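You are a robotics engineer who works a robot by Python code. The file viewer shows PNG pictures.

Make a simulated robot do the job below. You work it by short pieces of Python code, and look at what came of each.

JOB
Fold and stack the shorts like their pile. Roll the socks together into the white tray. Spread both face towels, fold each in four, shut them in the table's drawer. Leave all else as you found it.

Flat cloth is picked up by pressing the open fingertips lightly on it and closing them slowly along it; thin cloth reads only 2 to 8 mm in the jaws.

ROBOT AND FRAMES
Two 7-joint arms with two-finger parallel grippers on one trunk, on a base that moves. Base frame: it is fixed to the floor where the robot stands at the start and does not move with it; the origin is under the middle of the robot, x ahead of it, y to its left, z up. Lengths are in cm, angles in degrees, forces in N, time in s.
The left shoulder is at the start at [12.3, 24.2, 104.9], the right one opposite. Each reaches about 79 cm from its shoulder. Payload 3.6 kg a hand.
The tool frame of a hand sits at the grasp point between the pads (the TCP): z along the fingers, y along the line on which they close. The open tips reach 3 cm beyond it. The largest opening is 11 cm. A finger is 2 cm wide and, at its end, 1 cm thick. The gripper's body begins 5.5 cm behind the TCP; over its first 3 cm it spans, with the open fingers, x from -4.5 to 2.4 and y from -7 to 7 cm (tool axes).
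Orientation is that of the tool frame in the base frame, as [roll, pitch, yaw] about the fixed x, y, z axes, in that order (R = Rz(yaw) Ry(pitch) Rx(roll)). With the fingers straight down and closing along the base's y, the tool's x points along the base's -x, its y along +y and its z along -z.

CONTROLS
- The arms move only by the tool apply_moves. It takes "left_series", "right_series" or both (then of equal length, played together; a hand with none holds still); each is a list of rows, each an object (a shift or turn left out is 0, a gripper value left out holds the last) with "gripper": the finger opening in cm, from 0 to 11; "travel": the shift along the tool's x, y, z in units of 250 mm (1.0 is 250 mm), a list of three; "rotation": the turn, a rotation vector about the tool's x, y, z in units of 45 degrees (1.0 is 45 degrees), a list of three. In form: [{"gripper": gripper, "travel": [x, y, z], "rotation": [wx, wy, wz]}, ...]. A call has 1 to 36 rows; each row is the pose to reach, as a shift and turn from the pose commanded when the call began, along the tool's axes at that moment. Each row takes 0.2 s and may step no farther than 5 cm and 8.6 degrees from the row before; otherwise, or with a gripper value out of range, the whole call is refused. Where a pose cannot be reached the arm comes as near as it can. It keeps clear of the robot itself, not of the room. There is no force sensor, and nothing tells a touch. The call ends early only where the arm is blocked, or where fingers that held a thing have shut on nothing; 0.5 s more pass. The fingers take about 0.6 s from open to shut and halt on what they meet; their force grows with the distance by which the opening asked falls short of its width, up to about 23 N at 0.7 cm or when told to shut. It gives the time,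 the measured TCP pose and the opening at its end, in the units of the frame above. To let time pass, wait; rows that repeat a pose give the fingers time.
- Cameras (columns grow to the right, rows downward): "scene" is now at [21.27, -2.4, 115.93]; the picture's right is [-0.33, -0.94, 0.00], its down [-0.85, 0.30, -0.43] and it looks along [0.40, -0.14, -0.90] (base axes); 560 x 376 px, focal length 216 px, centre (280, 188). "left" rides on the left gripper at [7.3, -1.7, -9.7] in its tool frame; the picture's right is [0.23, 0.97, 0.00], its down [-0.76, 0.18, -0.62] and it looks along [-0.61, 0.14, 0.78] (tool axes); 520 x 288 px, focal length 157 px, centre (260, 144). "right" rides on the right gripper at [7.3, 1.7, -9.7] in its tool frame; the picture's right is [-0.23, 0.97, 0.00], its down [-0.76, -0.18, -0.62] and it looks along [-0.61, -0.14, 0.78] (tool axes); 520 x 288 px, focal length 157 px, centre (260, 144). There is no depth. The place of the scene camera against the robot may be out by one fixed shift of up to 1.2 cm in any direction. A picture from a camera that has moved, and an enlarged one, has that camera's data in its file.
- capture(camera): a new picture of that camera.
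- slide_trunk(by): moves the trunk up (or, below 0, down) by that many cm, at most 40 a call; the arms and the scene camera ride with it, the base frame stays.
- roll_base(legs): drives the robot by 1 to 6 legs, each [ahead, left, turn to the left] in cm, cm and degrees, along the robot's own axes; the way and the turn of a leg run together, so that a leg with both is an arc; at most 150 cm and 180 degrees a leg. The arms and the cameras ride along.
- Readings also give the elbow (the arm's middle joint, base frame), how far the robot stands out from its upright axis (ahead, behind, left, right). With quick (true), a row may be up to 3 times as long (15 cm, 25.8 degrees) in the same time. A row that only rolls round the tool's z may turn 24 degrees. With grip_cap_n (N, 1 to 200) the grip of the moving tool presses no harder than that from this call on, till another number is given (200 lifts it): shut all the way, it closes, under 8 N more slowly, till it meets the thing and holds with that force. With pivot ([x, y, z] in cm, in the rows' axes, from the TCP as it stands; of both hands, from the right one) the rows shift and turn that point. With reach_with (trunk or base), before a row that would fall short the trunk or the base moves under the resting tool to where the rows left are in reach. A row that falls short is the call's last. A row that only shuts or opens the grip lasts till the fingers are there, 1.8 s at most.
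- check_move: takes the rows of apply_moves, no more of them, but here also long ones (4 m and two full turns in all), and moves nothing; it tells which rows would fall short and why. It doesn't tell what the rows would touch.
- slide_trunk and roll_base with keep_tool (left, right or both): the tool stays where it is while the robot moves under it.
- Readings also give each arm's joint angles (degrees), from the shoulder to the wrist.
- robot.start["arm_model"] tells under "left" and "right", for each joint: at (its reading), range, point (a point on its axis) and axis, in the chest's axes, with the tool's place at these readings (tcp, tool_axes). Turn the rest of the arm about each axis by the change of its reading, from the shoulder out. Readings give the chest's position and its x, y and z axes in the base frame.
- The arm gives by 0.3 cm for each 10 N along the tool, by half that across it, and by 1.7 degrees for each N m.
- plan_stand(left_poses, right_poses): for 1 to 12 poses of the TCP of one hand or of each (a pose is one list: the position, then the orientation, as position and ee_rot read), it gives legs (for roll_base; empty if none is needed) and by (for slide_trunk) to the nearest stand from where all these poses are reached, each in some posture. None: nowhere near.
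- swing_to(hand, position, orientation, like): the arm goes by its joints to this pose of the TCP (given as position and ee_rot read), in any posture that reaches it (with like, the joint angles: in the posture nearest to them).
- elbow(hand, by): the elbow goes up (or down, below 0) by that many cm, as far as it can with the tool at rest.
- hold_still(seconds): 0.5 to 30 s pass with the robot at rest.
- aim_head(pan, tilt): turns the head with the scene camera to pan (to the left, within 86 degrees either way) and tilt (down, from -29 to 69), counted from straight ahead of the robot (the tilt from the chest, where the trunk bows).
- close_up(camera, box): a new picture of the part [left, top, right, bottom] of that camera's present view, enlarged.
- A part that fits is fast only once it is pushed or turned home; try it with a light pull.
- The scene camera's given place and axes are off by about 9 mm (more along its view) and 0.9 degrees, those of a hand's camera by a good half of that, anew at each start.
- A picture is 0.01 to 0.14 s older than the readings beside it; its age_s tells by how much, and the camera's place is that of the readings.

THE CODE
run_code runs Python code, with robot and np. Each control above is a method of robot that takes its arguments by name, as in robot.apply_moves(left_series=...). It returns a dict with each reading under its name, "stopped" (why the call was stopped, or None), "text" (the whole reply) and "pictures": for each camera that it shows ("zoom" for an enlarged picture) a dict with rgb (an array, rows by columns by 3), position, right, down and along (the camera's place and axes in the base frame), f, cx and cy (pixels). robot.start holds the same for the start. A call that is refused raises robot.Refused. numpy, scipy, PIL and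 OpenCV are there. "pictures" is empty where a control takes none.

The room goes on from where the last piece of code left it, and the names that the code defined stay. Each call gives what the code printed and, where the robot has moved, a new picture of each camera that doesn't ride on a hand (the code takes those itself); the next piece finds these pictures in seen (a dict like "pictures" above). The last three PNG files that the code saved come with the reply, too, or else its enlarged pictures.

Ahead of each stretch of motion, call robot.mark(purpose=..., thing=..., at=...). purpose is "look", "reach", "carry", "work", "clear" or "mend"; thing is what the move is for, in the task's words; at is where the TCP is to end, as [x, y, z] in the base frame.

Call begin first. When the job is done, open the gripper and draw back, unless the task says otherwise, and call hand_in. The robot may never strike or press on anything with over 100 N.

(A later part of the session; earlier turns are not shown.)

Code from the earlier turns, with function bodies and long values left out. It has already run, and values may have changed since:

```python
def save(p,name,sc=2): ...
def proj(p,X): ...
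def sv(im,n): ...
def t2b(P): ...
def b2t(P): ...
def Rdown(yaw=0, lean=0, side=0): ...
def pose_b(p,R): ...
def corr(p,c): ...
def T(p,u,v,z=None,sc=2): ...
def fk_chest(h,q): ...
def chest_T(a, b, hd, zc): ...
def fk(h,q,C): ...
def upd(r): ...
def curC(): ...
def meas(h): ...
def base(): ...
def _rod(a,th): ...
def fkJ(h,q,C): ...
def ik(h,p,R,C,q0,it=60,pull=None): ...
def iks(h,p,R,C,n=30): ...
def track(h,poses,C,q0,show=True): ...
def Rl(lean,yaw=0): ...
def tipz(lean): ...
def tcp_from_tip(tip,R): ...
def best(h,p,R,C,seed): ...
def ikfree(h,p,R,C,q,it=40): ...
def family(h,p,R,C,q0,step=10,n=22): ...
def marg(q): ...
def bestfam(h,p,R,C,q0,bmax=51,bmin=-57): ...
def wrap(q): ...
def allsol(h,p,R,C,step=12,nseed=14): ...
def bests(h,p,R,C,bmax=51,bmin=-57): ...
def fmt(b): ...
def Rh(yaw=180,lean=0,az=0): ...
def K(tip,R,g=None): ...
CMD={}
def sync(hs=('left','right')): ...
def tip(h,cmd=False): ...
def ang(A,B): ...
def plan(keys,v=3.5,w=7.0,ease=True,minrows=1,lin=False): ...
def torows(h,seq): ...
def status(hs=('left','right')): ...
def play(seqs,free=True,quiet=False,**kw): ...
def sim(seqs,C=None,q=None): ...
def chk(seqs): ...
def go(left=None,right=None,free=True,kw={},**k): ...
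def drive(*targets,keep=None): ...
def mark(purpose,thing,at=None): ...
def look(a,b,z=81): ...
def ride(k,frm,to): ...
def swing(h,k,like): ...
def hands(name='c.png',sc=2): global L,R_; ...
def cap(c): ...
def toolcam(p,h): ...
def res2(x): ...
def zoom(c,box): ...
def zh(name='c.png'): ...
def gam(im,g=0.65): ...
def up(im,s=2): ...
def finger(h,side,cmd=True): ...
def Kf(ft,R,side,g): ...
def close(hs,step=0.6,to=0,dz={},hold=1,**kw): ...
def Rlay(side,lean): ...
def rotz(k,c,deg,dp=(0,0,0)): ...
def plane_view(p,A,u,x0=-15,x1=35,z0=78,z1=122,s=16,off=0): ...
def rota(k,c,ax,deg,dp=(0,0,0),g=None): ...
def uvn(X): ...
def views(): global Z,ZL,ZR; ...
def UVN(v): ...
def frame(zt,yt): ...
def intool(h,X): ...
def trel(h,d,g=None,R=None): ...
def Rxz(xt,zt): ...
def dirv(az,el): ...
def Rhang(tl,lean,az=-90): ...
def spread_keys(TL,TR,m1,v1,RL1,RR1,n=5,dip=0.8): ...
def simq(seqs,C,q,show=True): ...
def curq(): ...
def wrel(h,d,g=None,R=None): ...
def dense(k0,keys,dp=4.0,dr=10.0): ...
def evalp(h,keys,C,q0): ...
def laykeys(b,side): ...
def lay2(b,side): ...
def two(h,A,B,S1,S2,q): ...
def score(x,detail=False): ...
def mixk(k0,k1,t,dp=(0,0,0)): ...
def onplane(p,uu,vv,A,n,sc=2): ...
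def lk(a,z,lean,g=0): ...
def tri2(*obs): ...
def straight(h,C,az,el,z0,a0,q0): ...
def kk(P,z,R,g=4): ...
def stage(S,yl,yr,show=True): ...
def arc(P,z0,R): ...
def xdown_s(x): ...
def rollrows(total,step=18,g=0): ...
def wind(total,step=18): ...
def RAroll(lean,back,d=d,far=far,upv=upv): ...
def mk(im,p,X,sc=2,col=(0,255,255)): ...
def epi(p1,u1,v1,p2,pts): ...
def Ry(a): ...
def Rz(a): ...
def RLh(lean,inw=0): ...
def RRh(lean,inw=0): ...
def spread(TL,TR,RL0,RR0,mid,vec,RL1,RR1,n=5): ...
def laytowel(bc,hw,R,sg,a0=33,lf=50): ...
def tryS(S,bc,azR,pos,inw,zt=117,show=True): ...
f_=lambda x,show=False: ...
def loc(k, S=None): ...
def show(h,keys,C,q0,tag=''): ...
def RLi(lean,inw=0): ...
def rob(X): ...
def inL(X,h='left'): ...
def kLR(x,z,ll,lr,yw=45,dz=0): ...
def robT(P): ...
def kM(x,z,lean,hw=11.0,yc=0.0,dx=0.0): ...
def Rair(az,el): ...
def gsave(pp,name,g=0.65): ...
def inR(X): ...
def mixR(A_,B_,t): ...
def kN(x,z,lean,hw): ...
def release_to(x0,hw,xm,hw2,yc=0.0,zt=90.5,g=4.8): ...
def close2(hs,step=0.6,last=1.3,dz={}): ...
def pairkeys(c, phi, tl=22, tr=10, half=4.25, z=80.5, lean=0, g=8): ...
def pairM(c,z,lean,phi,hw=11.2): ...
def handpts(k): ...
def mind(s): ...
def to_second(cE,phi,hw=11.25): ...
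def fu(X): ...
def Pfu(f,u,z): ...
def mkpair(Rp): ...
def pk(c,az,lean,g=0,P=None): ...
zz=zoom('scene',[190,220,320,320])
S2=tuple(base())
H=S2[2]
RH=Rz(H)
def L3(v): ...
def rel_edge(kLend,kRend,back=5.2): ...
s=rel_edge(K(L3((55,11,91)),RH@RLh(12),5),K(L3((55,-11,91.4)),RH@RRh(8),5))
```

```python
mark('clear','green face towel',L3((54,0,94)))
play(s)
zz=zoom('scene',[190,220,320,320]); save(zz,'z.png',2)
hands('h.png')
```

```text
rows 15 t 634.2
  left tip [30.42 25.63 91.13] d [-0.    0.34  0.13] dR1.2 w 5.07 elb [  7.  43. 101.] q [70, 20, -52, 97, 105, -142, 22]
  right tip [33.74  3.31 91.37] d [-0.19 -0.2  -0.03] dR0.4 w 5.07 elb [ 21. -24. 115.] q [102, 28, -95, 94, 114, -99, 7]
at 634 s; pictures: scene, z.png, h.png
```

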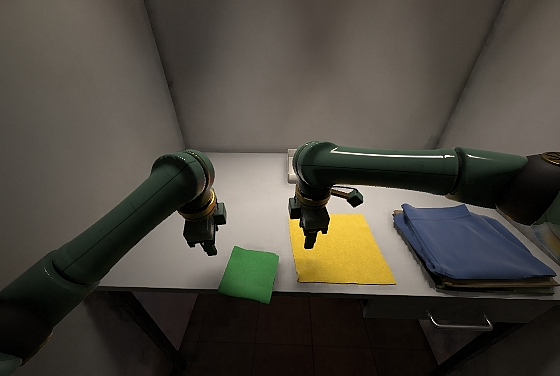

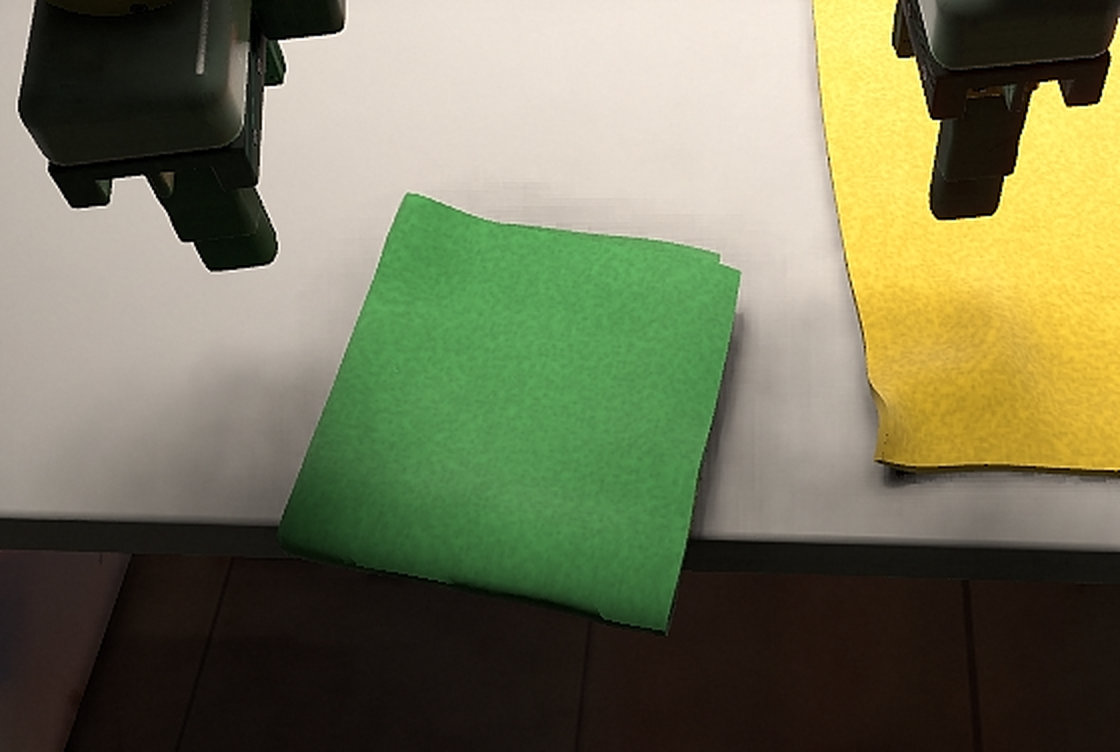

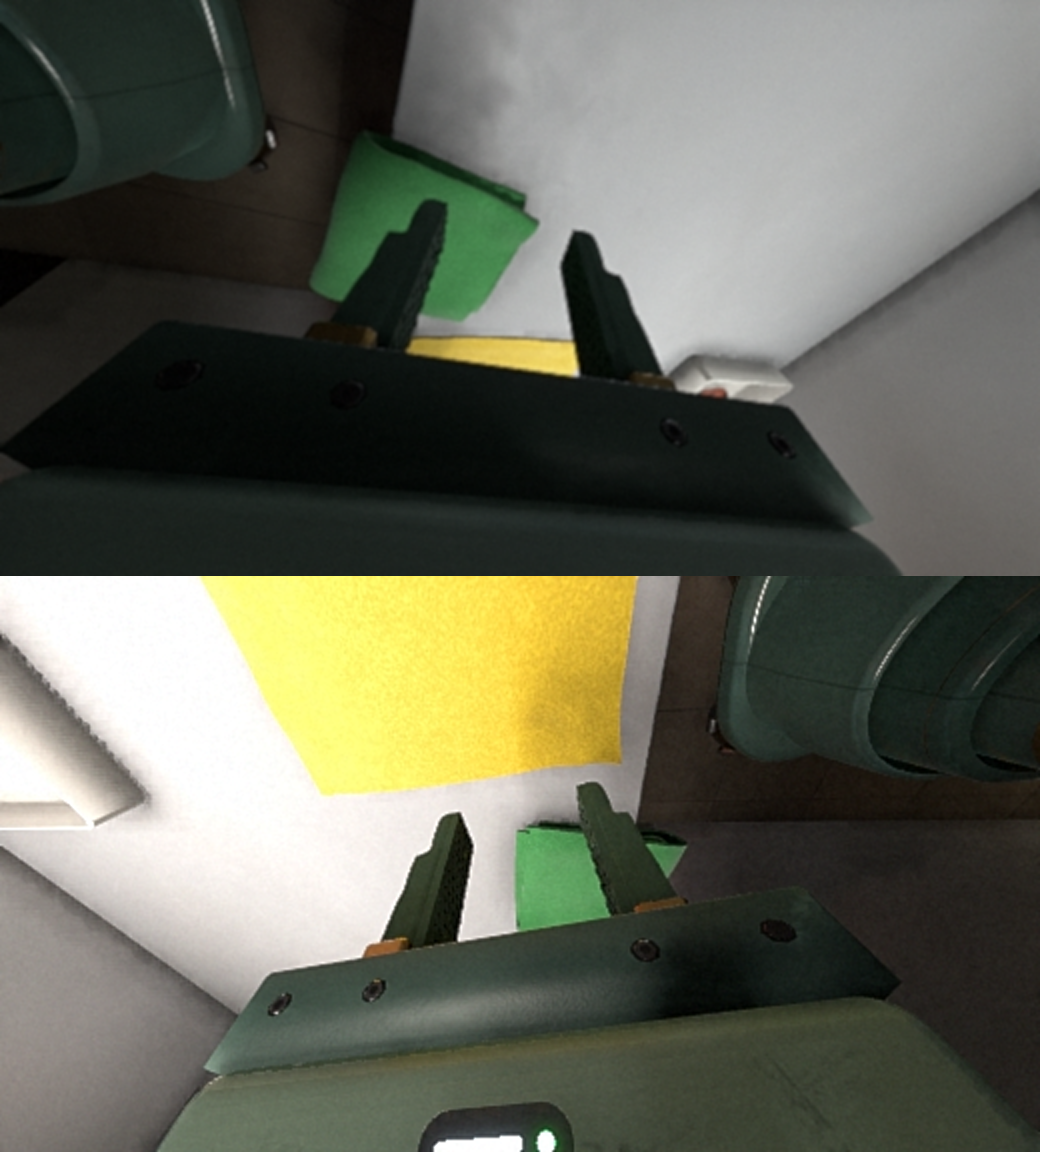

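```python
mark('reach','yellow face towel',(39,-6.8,94))
upd(robot.aim_head(pan=0,tilt=36))
drive((-17.5,-10,3.5)); status()
S2=tuple(base()); H=S2[2]; RH=Rz(H)
zz=zoom('scene',[205,205,385,325]); save(zz,'z.png',2)
hands('h.png')
```

```text
base [-17.42  -9.77   3.7 ] None [59.0, 31.0, 40.0, 42.0]
  left tip [36.89  4.9  91.03] d [0. 0. 0.] dR0.0 w 5.07 elb [ 15.  25. 101.] q [69, 20, -52, 97, 105, -142, 22]
  right tip [ 37.94 -17.66  91.29] d [0. 0. 0.] dR0.0 w 5.07 elb [ 22. -43. 116.] q [102, 28, -95, 94, 114, -99, 8]
at 637 s; pictures: scene, z.png, h.png
```

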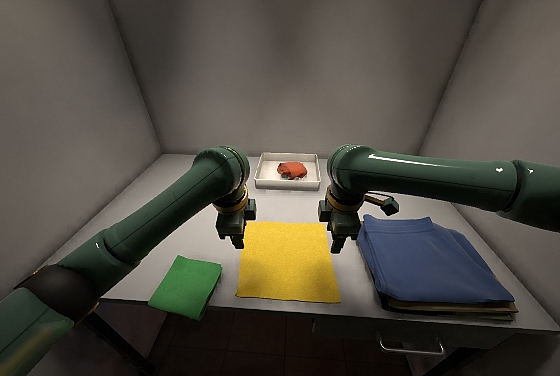

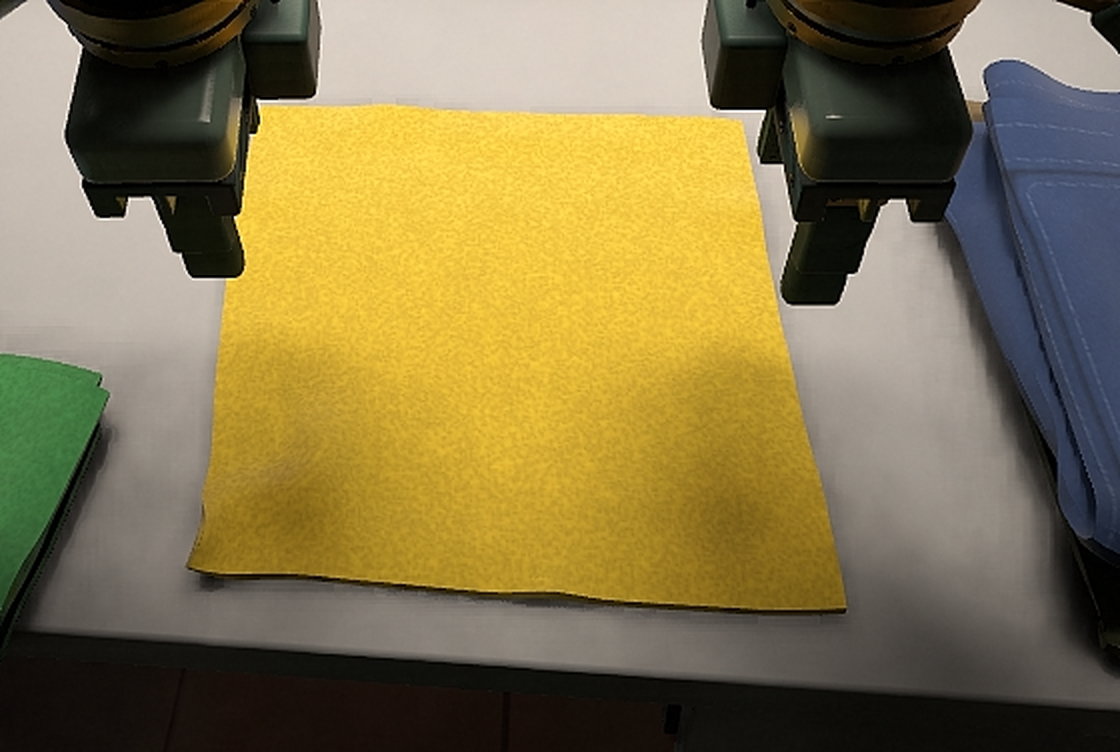

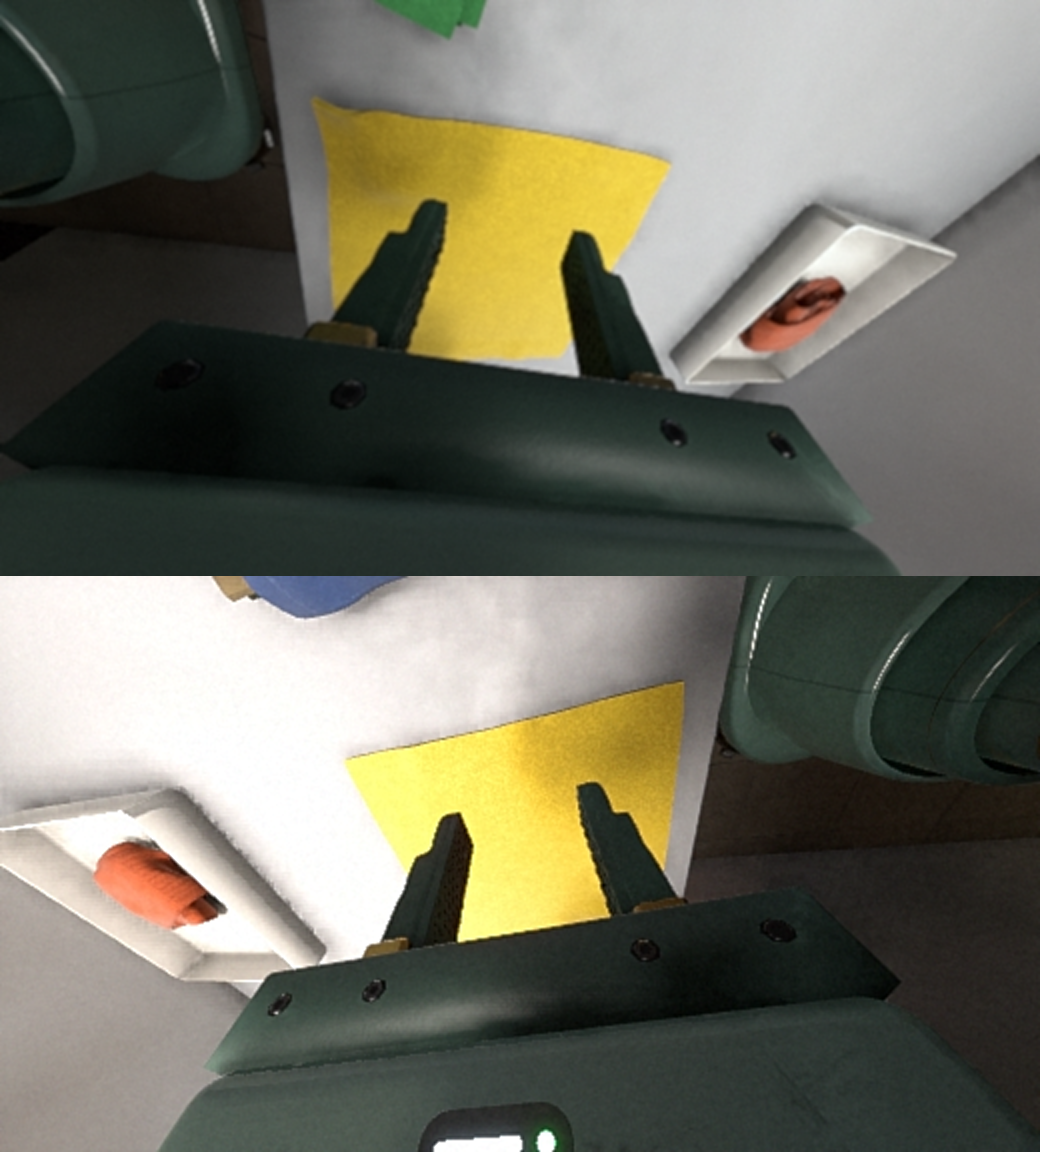

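```python
pl=cap('left'); pr=cap('right')
NL=rob(T(pl,313,99,z=80.9)); FL=rob(T(pl,670,163,z=80.1)); FR=rob(T(pr,346,759-576,z=80.7)); NR=rob(T(pr,684,681-576,z=80.7))
Lm=rob(T(pl,500,125,z=80.1)); Rm=rob(T(pr,520,720-576,z=80.7))
print(NL,FL,FR,NR,Lm,Rm)
mL=(NL+FL)/2; mR=(NR+FR)/2; mL[1]=Lm[1]; mR[1]=Rm[1]
u=(mL-mR); u[2]=0; u/=np.linalg.norm(u); am=np.degrees(np.arctan2(-u[0],u[1])); print(am)
PL=L3(mL-2.0*u); PR=L3(mR+2.0*u); print(rob(PL),rob(PR))
RLv=RH@Rz(am)@RLh(0,0); RRv=RH@Rz(am)@RRh(0,0)
s=plan(dict(left=[kk(PL,83,RLv,5.2),kk(PL,79.9,RLv,5.2)],right=[kk(PR,83.5,RRv,5.2),kk(PR,80.55,RRv,5.2)]),v=[2.8,1.1]); sim(s); chk(s)
```

```text
[45.96 12.69 80.9 ] [70.45 13.05 80.1 ] [ 70.1  -13.11  80.7 ] [ 45.39 -13.11  80.7 ] [56.42 13.19 80.1 ] [ 55.72 -13.04  80.7 ]
-0.9947864901127609
[58.17 11.19 80.5 ] [ 57.78 -11.04  80.7 ]
   left 0 [37.  5. 93.] [  68.   19.  -51.   94.  103. -141.   18.] err0.0 elb [ 15.  24. 100.]
   left 1 [38.  5. 91.] [  66.   16.  -49.   87.   99. -139.   12.] err0.0 elb [ 15.  23. 100.]
   left 2 [39.  5. 88.] [  65.   13.  -47.   78.   95. -136.    4.] err0.0 elb [15. 21. 99.]
   left 3 [40.  5. 86.] [  65.   11.  -46.   71.   94. -135.   -1.] err0.0 elb [16. 20. 99.]
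   left 4 [40.  5. 85.] [  64.   10.  -46.   69.   91. -132.   -4.] err0.0 elb [15. 20. 99.]
   left 5 [40.  5. 84.] [  63.   10.  -46.   68.   89. -130.   -6.] err0.0 elb [15. 20. 98.]
   left 7 [40.  5. 83.] [  63.    9.  -46.   68.   87. -128.   -8.] err0.0 elb [15. 19. 98.]
   left max elbow b 24 min 19, minz 98 maxerr 0.0 minmarg 23
   right 0 [ 38. -18.  93.] [100.  26. -95.  91. 113. -99.   6.] err0.0 elb [ 22. -43. 115.]
   right 1 [ 39. -17.  91.] [ 97.  24. -95.  85. 113. -98.   2.] err0.0 elb [ 23. -42. 113.]
   right 2 [ 40. -17.  89.] [ 94.  22. -95.  78. 113. -97.  -3.] err0.0 elb [ 23. -40. 112.]
   right 3 [ 41. -17.  87.] [ 92.  19. -95.  72. 114. -97.  -6.] err0.0 elb [ 23. -39. 111.]
   right 4 [ 41. -17.  85.] [ 91.  19. -95.  71. 113. -96.  -8.] err0.0 elb [ 23. -39. 110.]
   right 5 [ 41. -17.  84.] [ 90.  19. -95.  70. 112. -94.  -8.] err0.0 elb [ 23. -39. 109.]
   right 7 [ 41. -17.  84.] [ 89.  18. -95.  69. 111. -94.  -9.] err0.0 elb [ 23. -39. 109.]
   right max elbow b -39 min -43, minz 109 maxerr 0.0 minmarg 41
every row is in reach
at 637 s; pictures: scene
```

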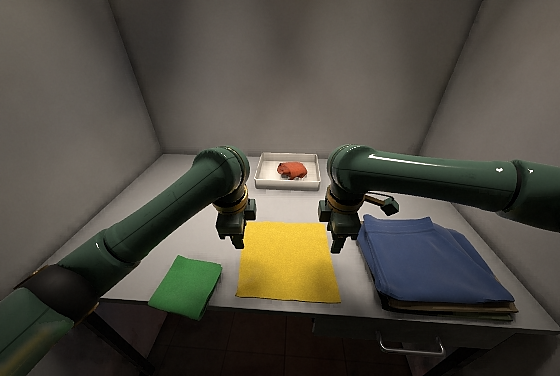

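```python
mark('reach','yellow face towel',(PL+PR)/2+[0,0,2.7])
play(s,free=False)
hands('h.png')
```

```text
rows 8 t 638.8
  left tip [39.87  5.23 79.99] d [-0.05  0.06  0.09] dR0.4 w 5.07 elb [15. 20. 98.] q [64, 10, -48, 68, 88, -127, -7]
  right tip [ 40.92 -16.99  80.67] d [-0.04  0.06  0.12] dR0.1 w 5.07 elb [ 23. -39. 109.] q [89, 18, -94, 69, 110, -94, -9]
at 639 s; pictures: scene, h.png
```

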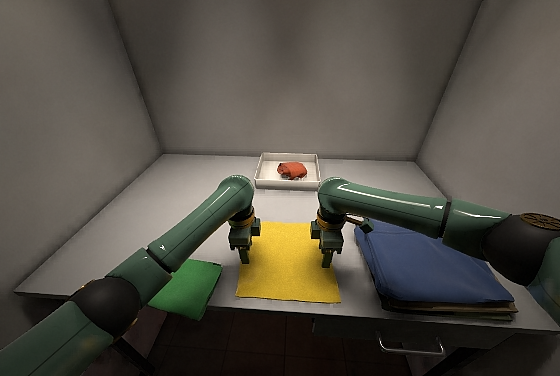

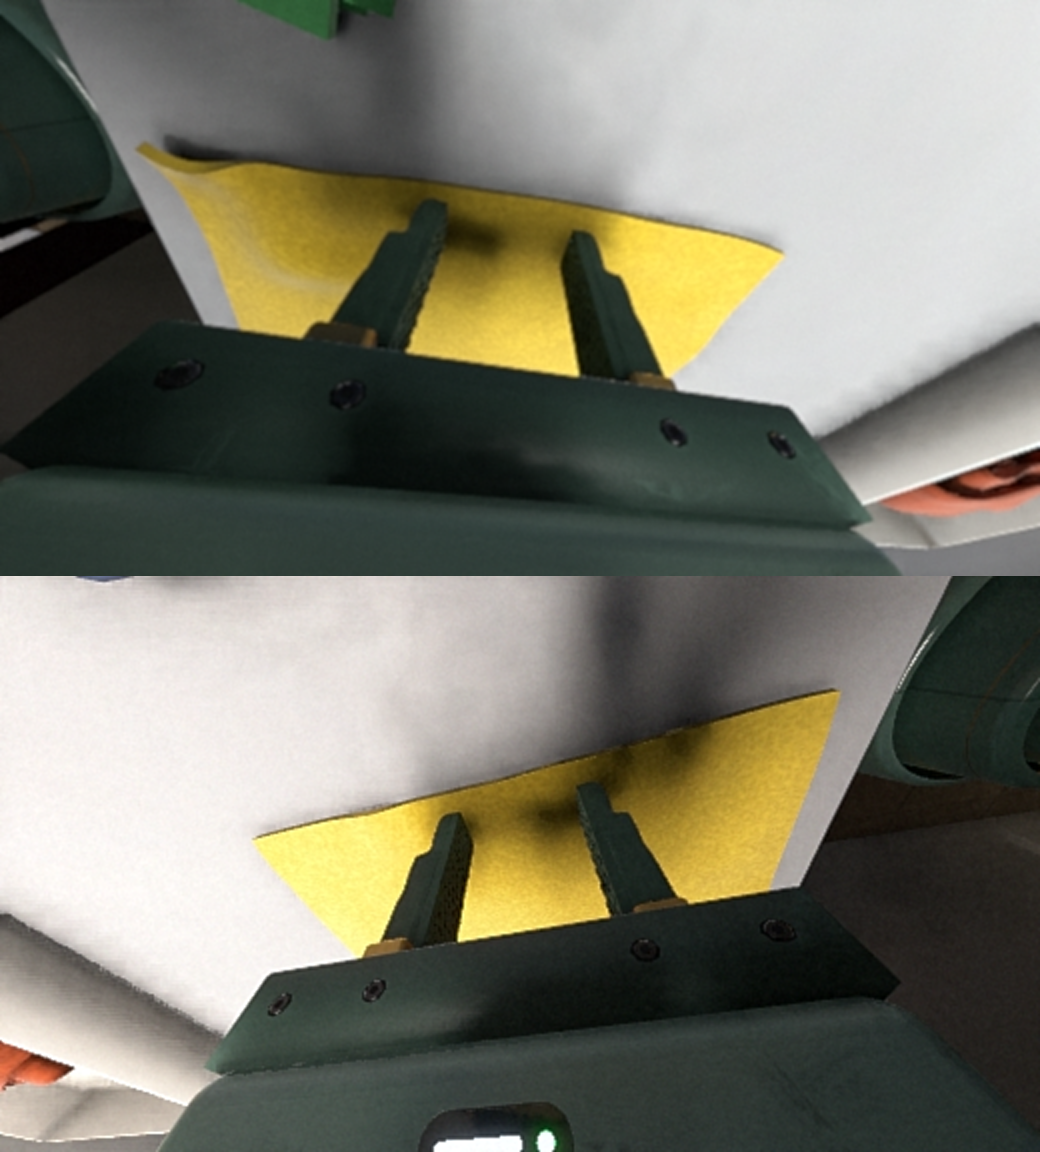

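```python
close2(['left','right'],dz={'left':-0.1,'right':-0.06},last=1.5)
hands('h.png')
zz=zoom('scene',[205,205,385,325]); save(zz,'z.png',2)
```

```text
rows 8 t 646.8
  left tip [39.85  5.23 79.94] d [-0.05  0.08  0.14] dR0.2 w 0.65 elb [15. 20. 98.] q [64, 10, -48, 68, 88, -127, -7]
  right tip [ 40.95 -17.01  80.66] d [-0.01  0.05  0.17] dR0.1 w 0.58 elb [ 23. -39. 109.] q [89, 18, -94, 69, 110, -94, -9]
at 647 s; pictures: scene, h.png, z.png
```

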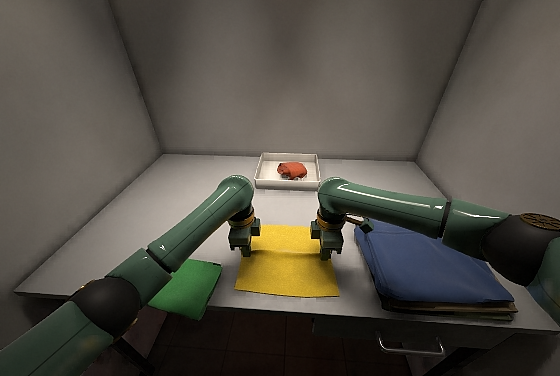

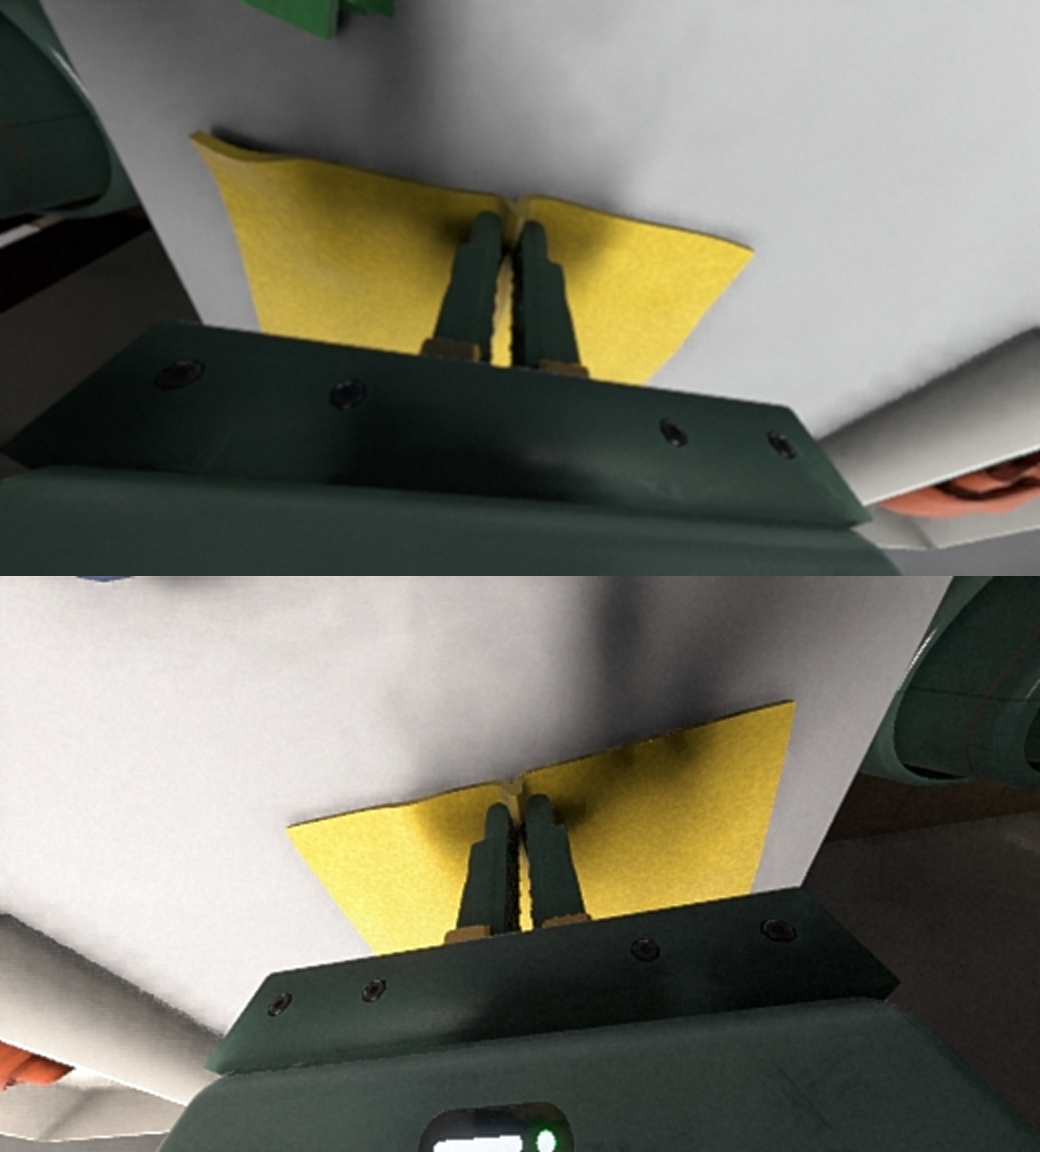

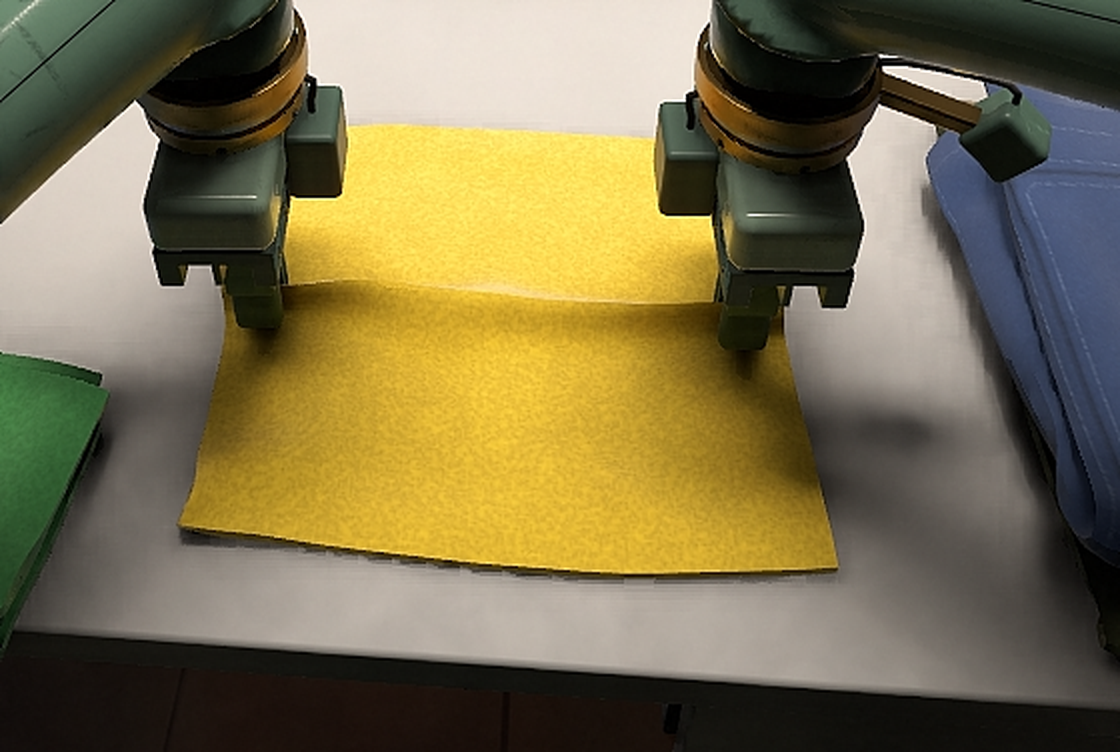

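```python
pl=cap('left'); pr=cap('right')
print('left',rob(T(pl,191,138,z=80.9)).round(2),rob(T(pl,754,252,z=80.1)).round(2),rob(tip('left')))
print('right',rob(T(pr,795,701-576,z=80.7)).round(2),rob(T(pr,287,828-576,z=80.7)).round(2),rob(tip('right')))
hw=np.linalg.norm((tip('left')-tip('right'))[:2])/2+0.1; print(hw)
phi=-10; d=dirv(phi,0)[:2]; cE=np.array([50.3,-0.3])
upk=[pairM((58.2,0),87,4,am,hw),pairM(cE+12.8*d,94.3,27,phi,hw)]
s1=plan(dict(left=[k[0] for k in upk],right=[k[1] for k in upk]),v=2.2,w=6)
path=[(13.6,93.3,32),(13.7,92.2,37),(11.1,91.2,40),(7.9,90.1,43),(5.3,88.3,45),(3.3,86.0,47),(1.7,84.0,49),(0.6,83.0,50),(0,82.7,50)]
s2=dict(left=[],right=[])
for (x,z_,l_) in path:
    a_,b_=pairM(cE+x*d,z_,l_,phi,hw+0.05); s2['left'].append(a_); s2['right'].append(b_)
sall={h:s1[h]+s2[h] for h in s1}; sim(sall)
r=robot.check_move(**{h+'_series':torows(h,x) for h,x in sall.items()}); print(r['text'][:300])
if 'every row is in reach' in r['text']:
    mark('work','yellow face towel',L3((61,-2.5,97))); play(s1)
    hands('h.png'); zz=zoom('scene',[205,175,385,295]); save(zz,'z.png',2)
```

```text
left [47.77 13.35 80.9 ] [68.83 12.93 80.1 ] [58.13 11.27 79.94]
right [ 47.03 -13.24  80.7 ] [ 68.16 -13.29  80.7 ] [ 57.78 -10.99  80.66]
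11.233819050028295
   left 0 [40.  5. 84.] [  64.   11.  -48.   69.   89. -128.   -6.] err0.0 elb [15. 20. 98.]
   left 2 [40.  5. 88.] [  67.   12.  -48.   74.   95. -134.    1.] err0.0 elb [ 16.  21. 100.]
   left 5 [42.  5. 93.] [  68.   14.  -46.   84.   89. -132.   -2.] err0.0 elb [ 16.  22. 100.]
   left 8 [45.  3. 96.] [  69.   11.  -44.   83.   74. -119.  -16.] err0.0 elb [ 17.  21. 101.]
   left 11 [43.  3. 93.] [  58.   18.  -47.   99.   56. -104.  -18.] err0.0 elb [13. 24. 96.]
   left 14 [35.  4. 87.] [ 43.  28. -52. 117.  39. -96. -12.] err0.0 elb [ 5. 28. 92.]
   left 17 [32.  5. 84.] [ 35.  32. -55. 121.  26. -89. -10.] err0.0 elb [ 2. 30. 91.]
   left max elbow b 30 min 20, minz 91 maxerr 0.0 minmarg 23
   right 0 [ 41. -17.  84.] [ 89.  19. -94.  70. 111. -94.  -8.] err0.0 elb [ 23. -39. 109.]
   right 2 [ 41. -17.  88.] [ 93.  21. -94.  76. 112. -97.  -4.] err0.0 elb [ 23. -40. 111.]
   right 5 [ 42. -18.  94.] [100.  26. -95.  88. 104. -95.   8.] err0.0 elb [ 22. -43. 115.]
   right 8 [ 43. -19.  97.] [103.  29. -96.  96.  94. -95.  18.] err0.0 elb [ 22. -44. 116.]
   right 11 [ 41. -19.  93.] [  99.   31. -101.  108.   73.  -96.   34.] err0.0 elb [ 21. -45. 114.]
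   right 14 [ 33. -18.  88.] [  92.   28. -110.  122.   62. -111.   60.] err0.0 elb [ 21. -44. 110.]
   right 17 [ 29. -18.  85.] [  86.   26. -114.  123.   57. -120.   70.] err0.0 elb [ 21. -43. 107.]
   right max elbow b -39 min -45, minz 107 maxerr 0.0 minmarg 21
every row is in reach
rows 9 t 649.2
  left tip [46.76  3.01 93.79] d [0.01 0.06 0.09] dR0.1 w 0.65 elb [ 17.  21. 101.] q [70, 12, -44, 84, 74, -120, -16]
  right tip [ 44.3  -19.27  94.36] d [0.02 0.12 0.07] dR0.1 w 0.58 elb [ 22. -44. 117.] q [104, 29, -97, 96, 94, -95, 19]
at 650 s; pictures: scene, h.png, z.png
```

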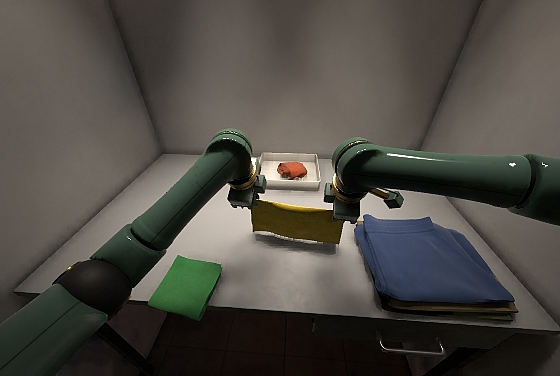

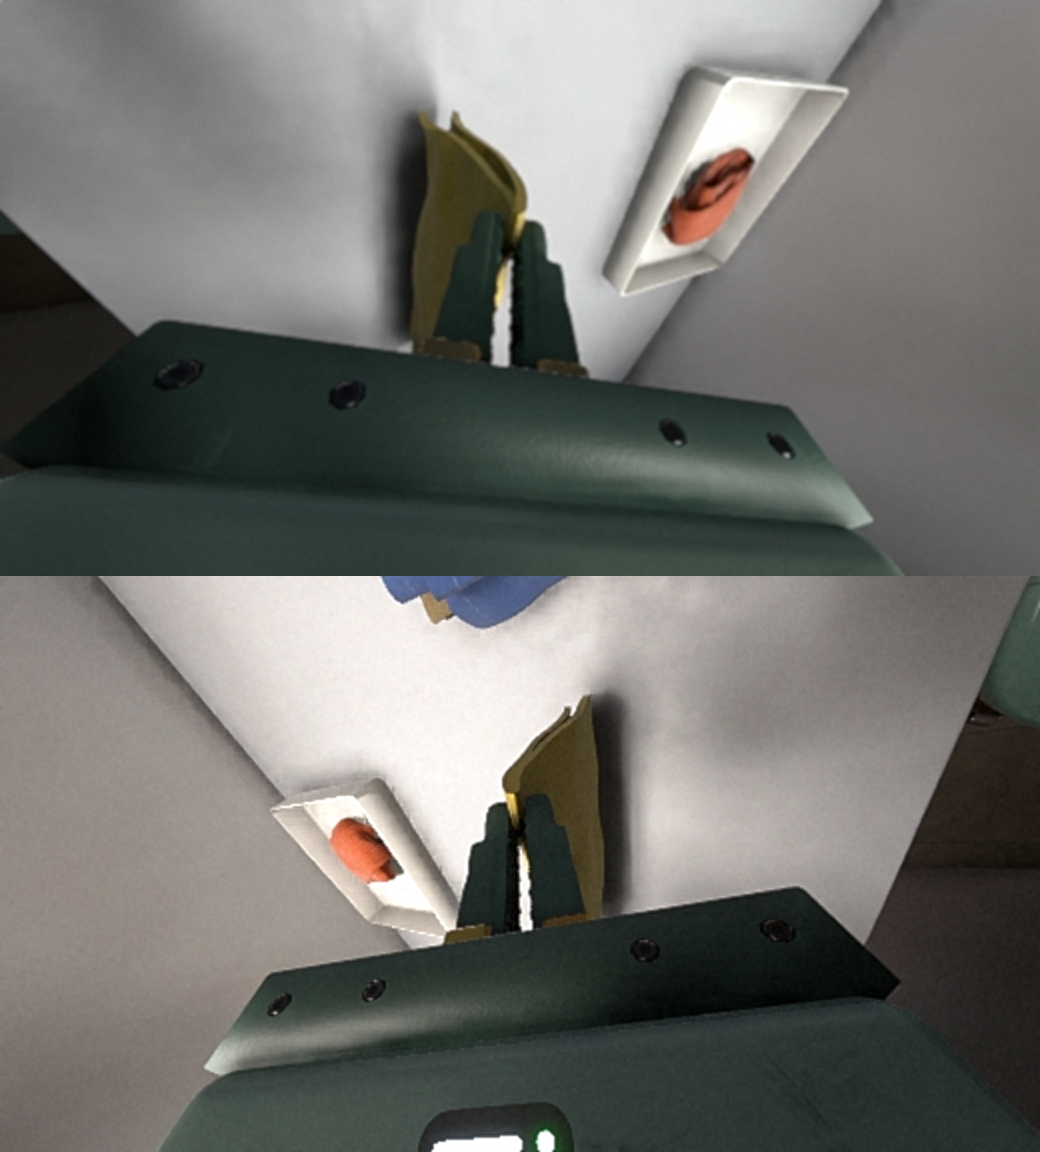

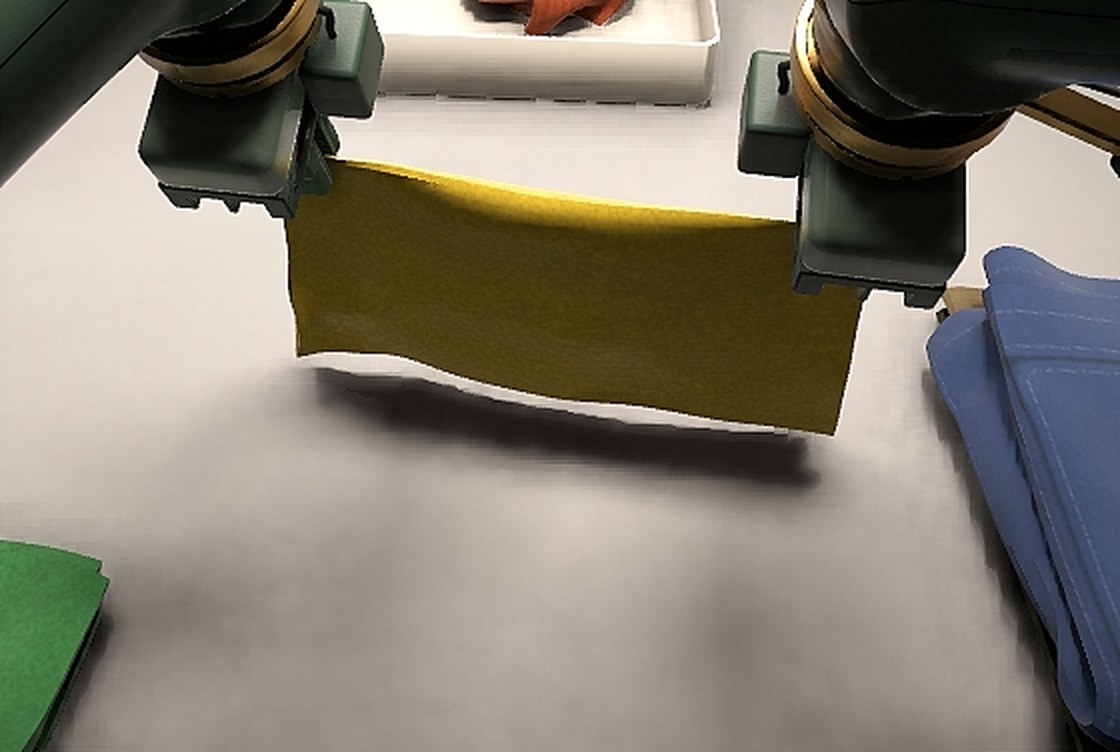

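```python
mark('work','yellow face towel',L3((48,0,84.4)))
play(s2)
hands('h.png')
zz=zoom('scene',[205,205,385,325]); save(zz,'z.png',2)
```

```text
rows 9 t 652.0
  left tip [33.96  4.42 82.  ] d [-0.06  0.03 -0.09] dR0.2 w 0.61 elb [ 2. 30. 91.] q [35, 32, -55, 121, 27, -89, -10]
  right tip [ 31.51 -18.04  82.63] d [-0.04 -0.02 -0.06] dR0.3 w 0.58 elb [ 21. -43. 107.] q [86, 26, -114, 124, 57, -119, 69]
at 652 s; pictures: scene, h.png, z.png
```

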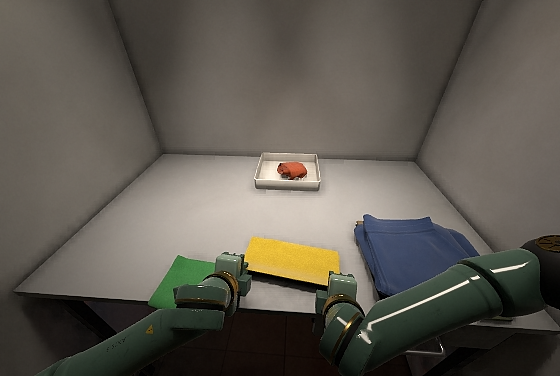

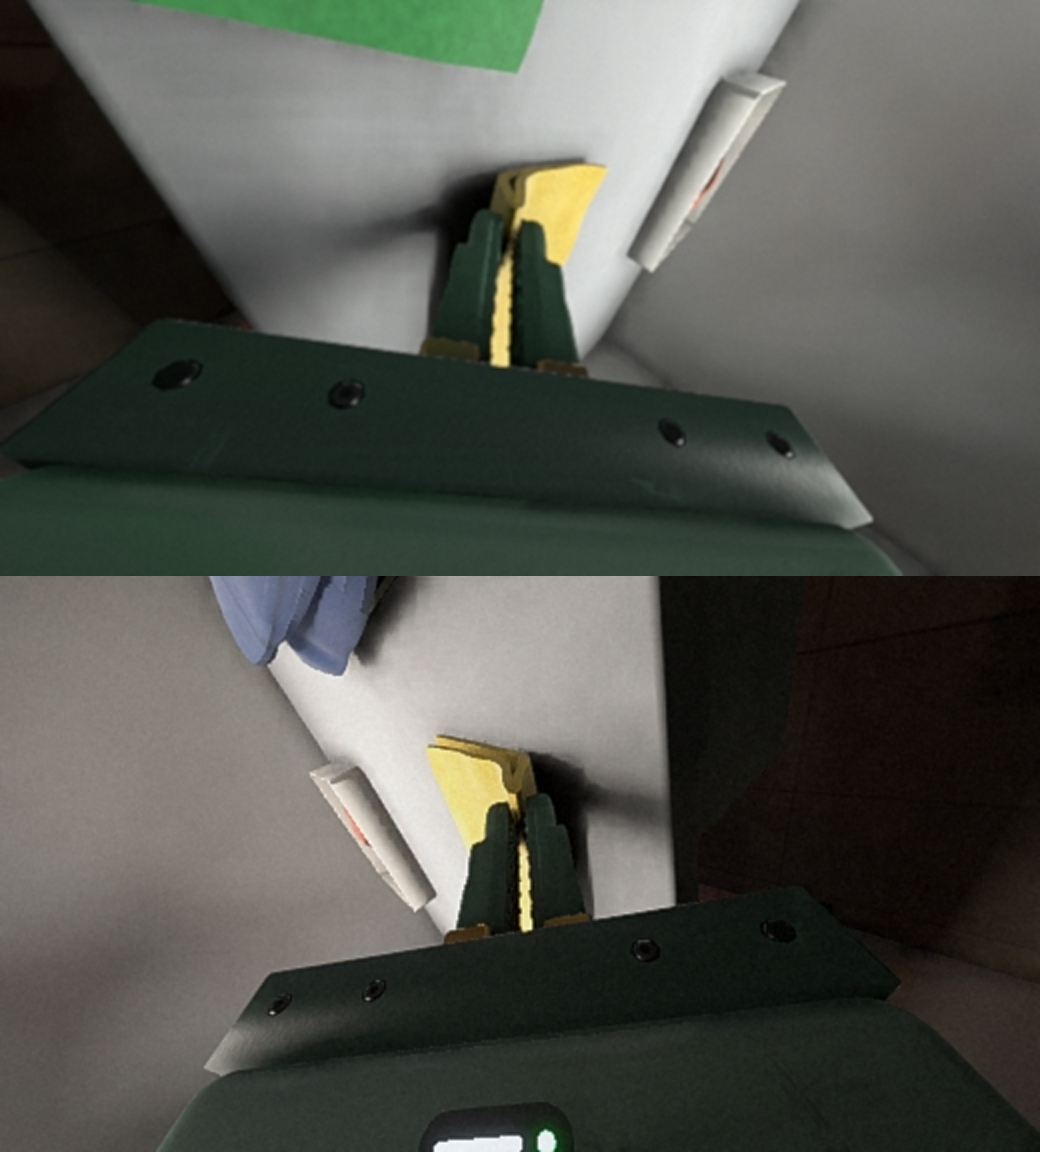

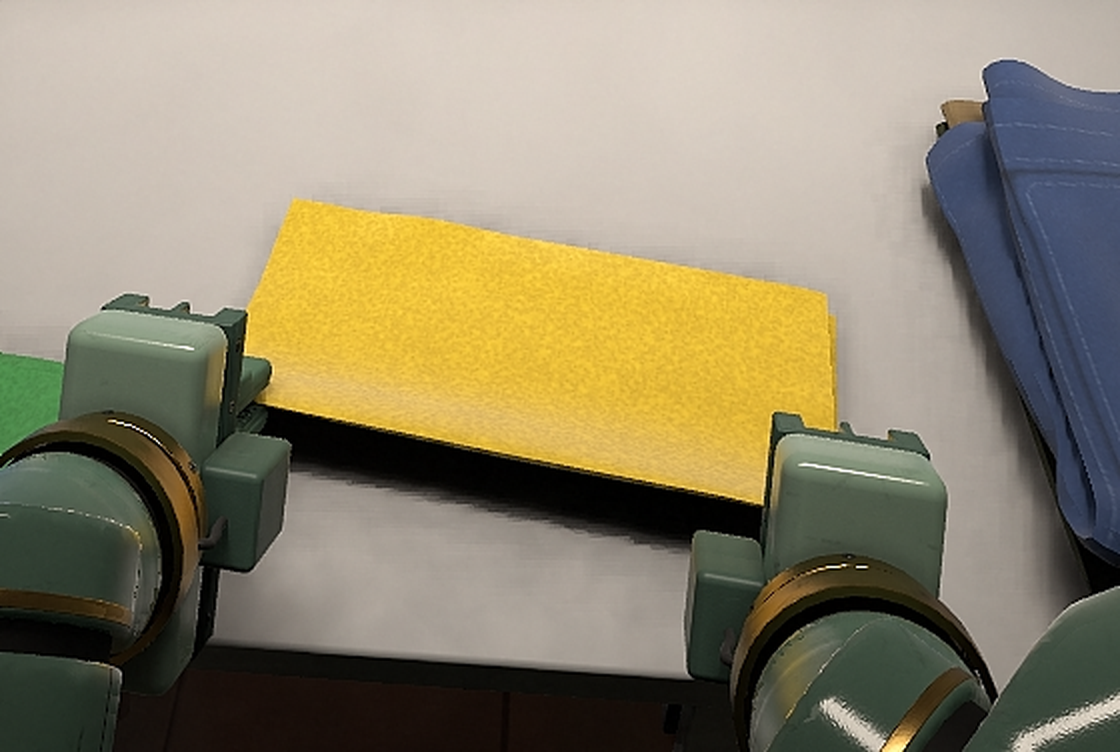

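```python
mark('reach','yellow face towel',L3((54,-1,90)))
r=upd(robot.elbow(hand='left',by=11)); print(r['stopped']); status(); sync()
s=to_second(cE,phi,hw); sim(s)
r=robot.check_move(**{h+'_series':torows(h,x) for h,x in s.items()}); print(r['text'][:300], mind(s))
if 'every row is in reach' in r['text']:
    play(s); hands('h.png'); zz=zoom('scene',[205,205,385,325]); save(zz,'z.png',2)
```

```text
None
  left tip [33.98  4.49 82.06] d [0.01 0.05 0.04] dR0.4 w 0.61 elb [ 10.  34. 101.] q [69, 40, -94, 121, 32, -87, 21]
  right tip [ 31.53 -18.05  82.64] d [ 0.02 -0.01  0.01] dR0.1 w 0.58 elb [ 21. -43. 107.] q [86, 26, -114, 123, 57, -119, 69]
   left 0 [32.  5. 84.] [ 69.  40. -94. 121.  32. -87.  21.] err0.0 elb [ 10.  34. 102.]
   left 3 [29.  5. 84.] [ 68.  42. -94. 125.  33. -91.  23.] err0.0 elb [  9.  35. 101.]
   left 6 [29.  5. 88.] [  68.   41.  -87.  130.   45. -101.   33.] err0.0 elb [ 10.  35. 102.]
   left 9 [29.  4. 90.] [  67.   37.  -79.  130.   57. -111.   53.] err0.0 elb [ 11.  33. 101.]
   left 12 [29.  1. 91.] [  65.   29.  -74.  126.   65. -121.   75.] err0.0 elb [12. 29. 99.]
   left 15 [30. -3. 91.] [  62.   20.  -70.  119.   68. -126.   95.] err0.0 elb [13. 25. 97.]
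   left 18 [31. -7. 89.] [  59.   14.  -68.  113.   66. -124.  108.] err0.0 elb [13. 21. 96.]
   left max elbow b 35 min 21, minz 96 maxerr 0.0 minmarg 13
   right 0 [ 29. -18.  85.] [  86.   26. -114.  123.   57. -119.   69.] err0.0 elb [ 21. -43. 107.]
   right 3 [ 27. -18.  85.] [  84.   26. -114.  127.   61. -126.   74.] err0.0 elb [ 21. -43. 106.]
   right 6 [ 28. -18.  89.] [  95.   32. -111.  132.   65. -108.   48.] err0.0 elb [ 21. -46. 112.]
   right 9 [ 32. -18.  92.] [ 103.   37. -108.  123.   76.  -85.    3.] err0.0 elb [ 20. -48. 116.]
   right 12 [ 37. -16.  93.] [ 105.   31. -105.  103.   97.  -78.  -39.] err0.0 elb [ 21. -45. 117.]
   right 15 [ 41. -13.  92.] [ 103.   18. -102.   78.  115.  -86.  -71.] err0.0 elb [ 23. -38. 116.]
   right 18 [43. -8. 90.] [  98.    1. -100.   51.  125.  -97.  -90.] err0.0 elb [ 23. -29. 114.]
   right max elbow b -29 min -48, minz 106 maxerr 0.0 minmarg 12
every row is in reach 6.945342276187062
rows 19 t 658.5
  left tip [32.13 -6.77 87.01] d [-0.07 -0.02  0.  ] dR0.1 w 7.85 elb [13. 21. 96.] q [60, 14, -68, 113, 66, -125, 109]
  right tip [42.51 -7.96 87.56] d [-0.04 -0.05  0.06] dR0.5 w 8.06 elb [ 23. -29. 113.] q [97, 2, -97, 53, 122, -100, -88]
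at 658 s; pictures: scene, h.png, z.png
```

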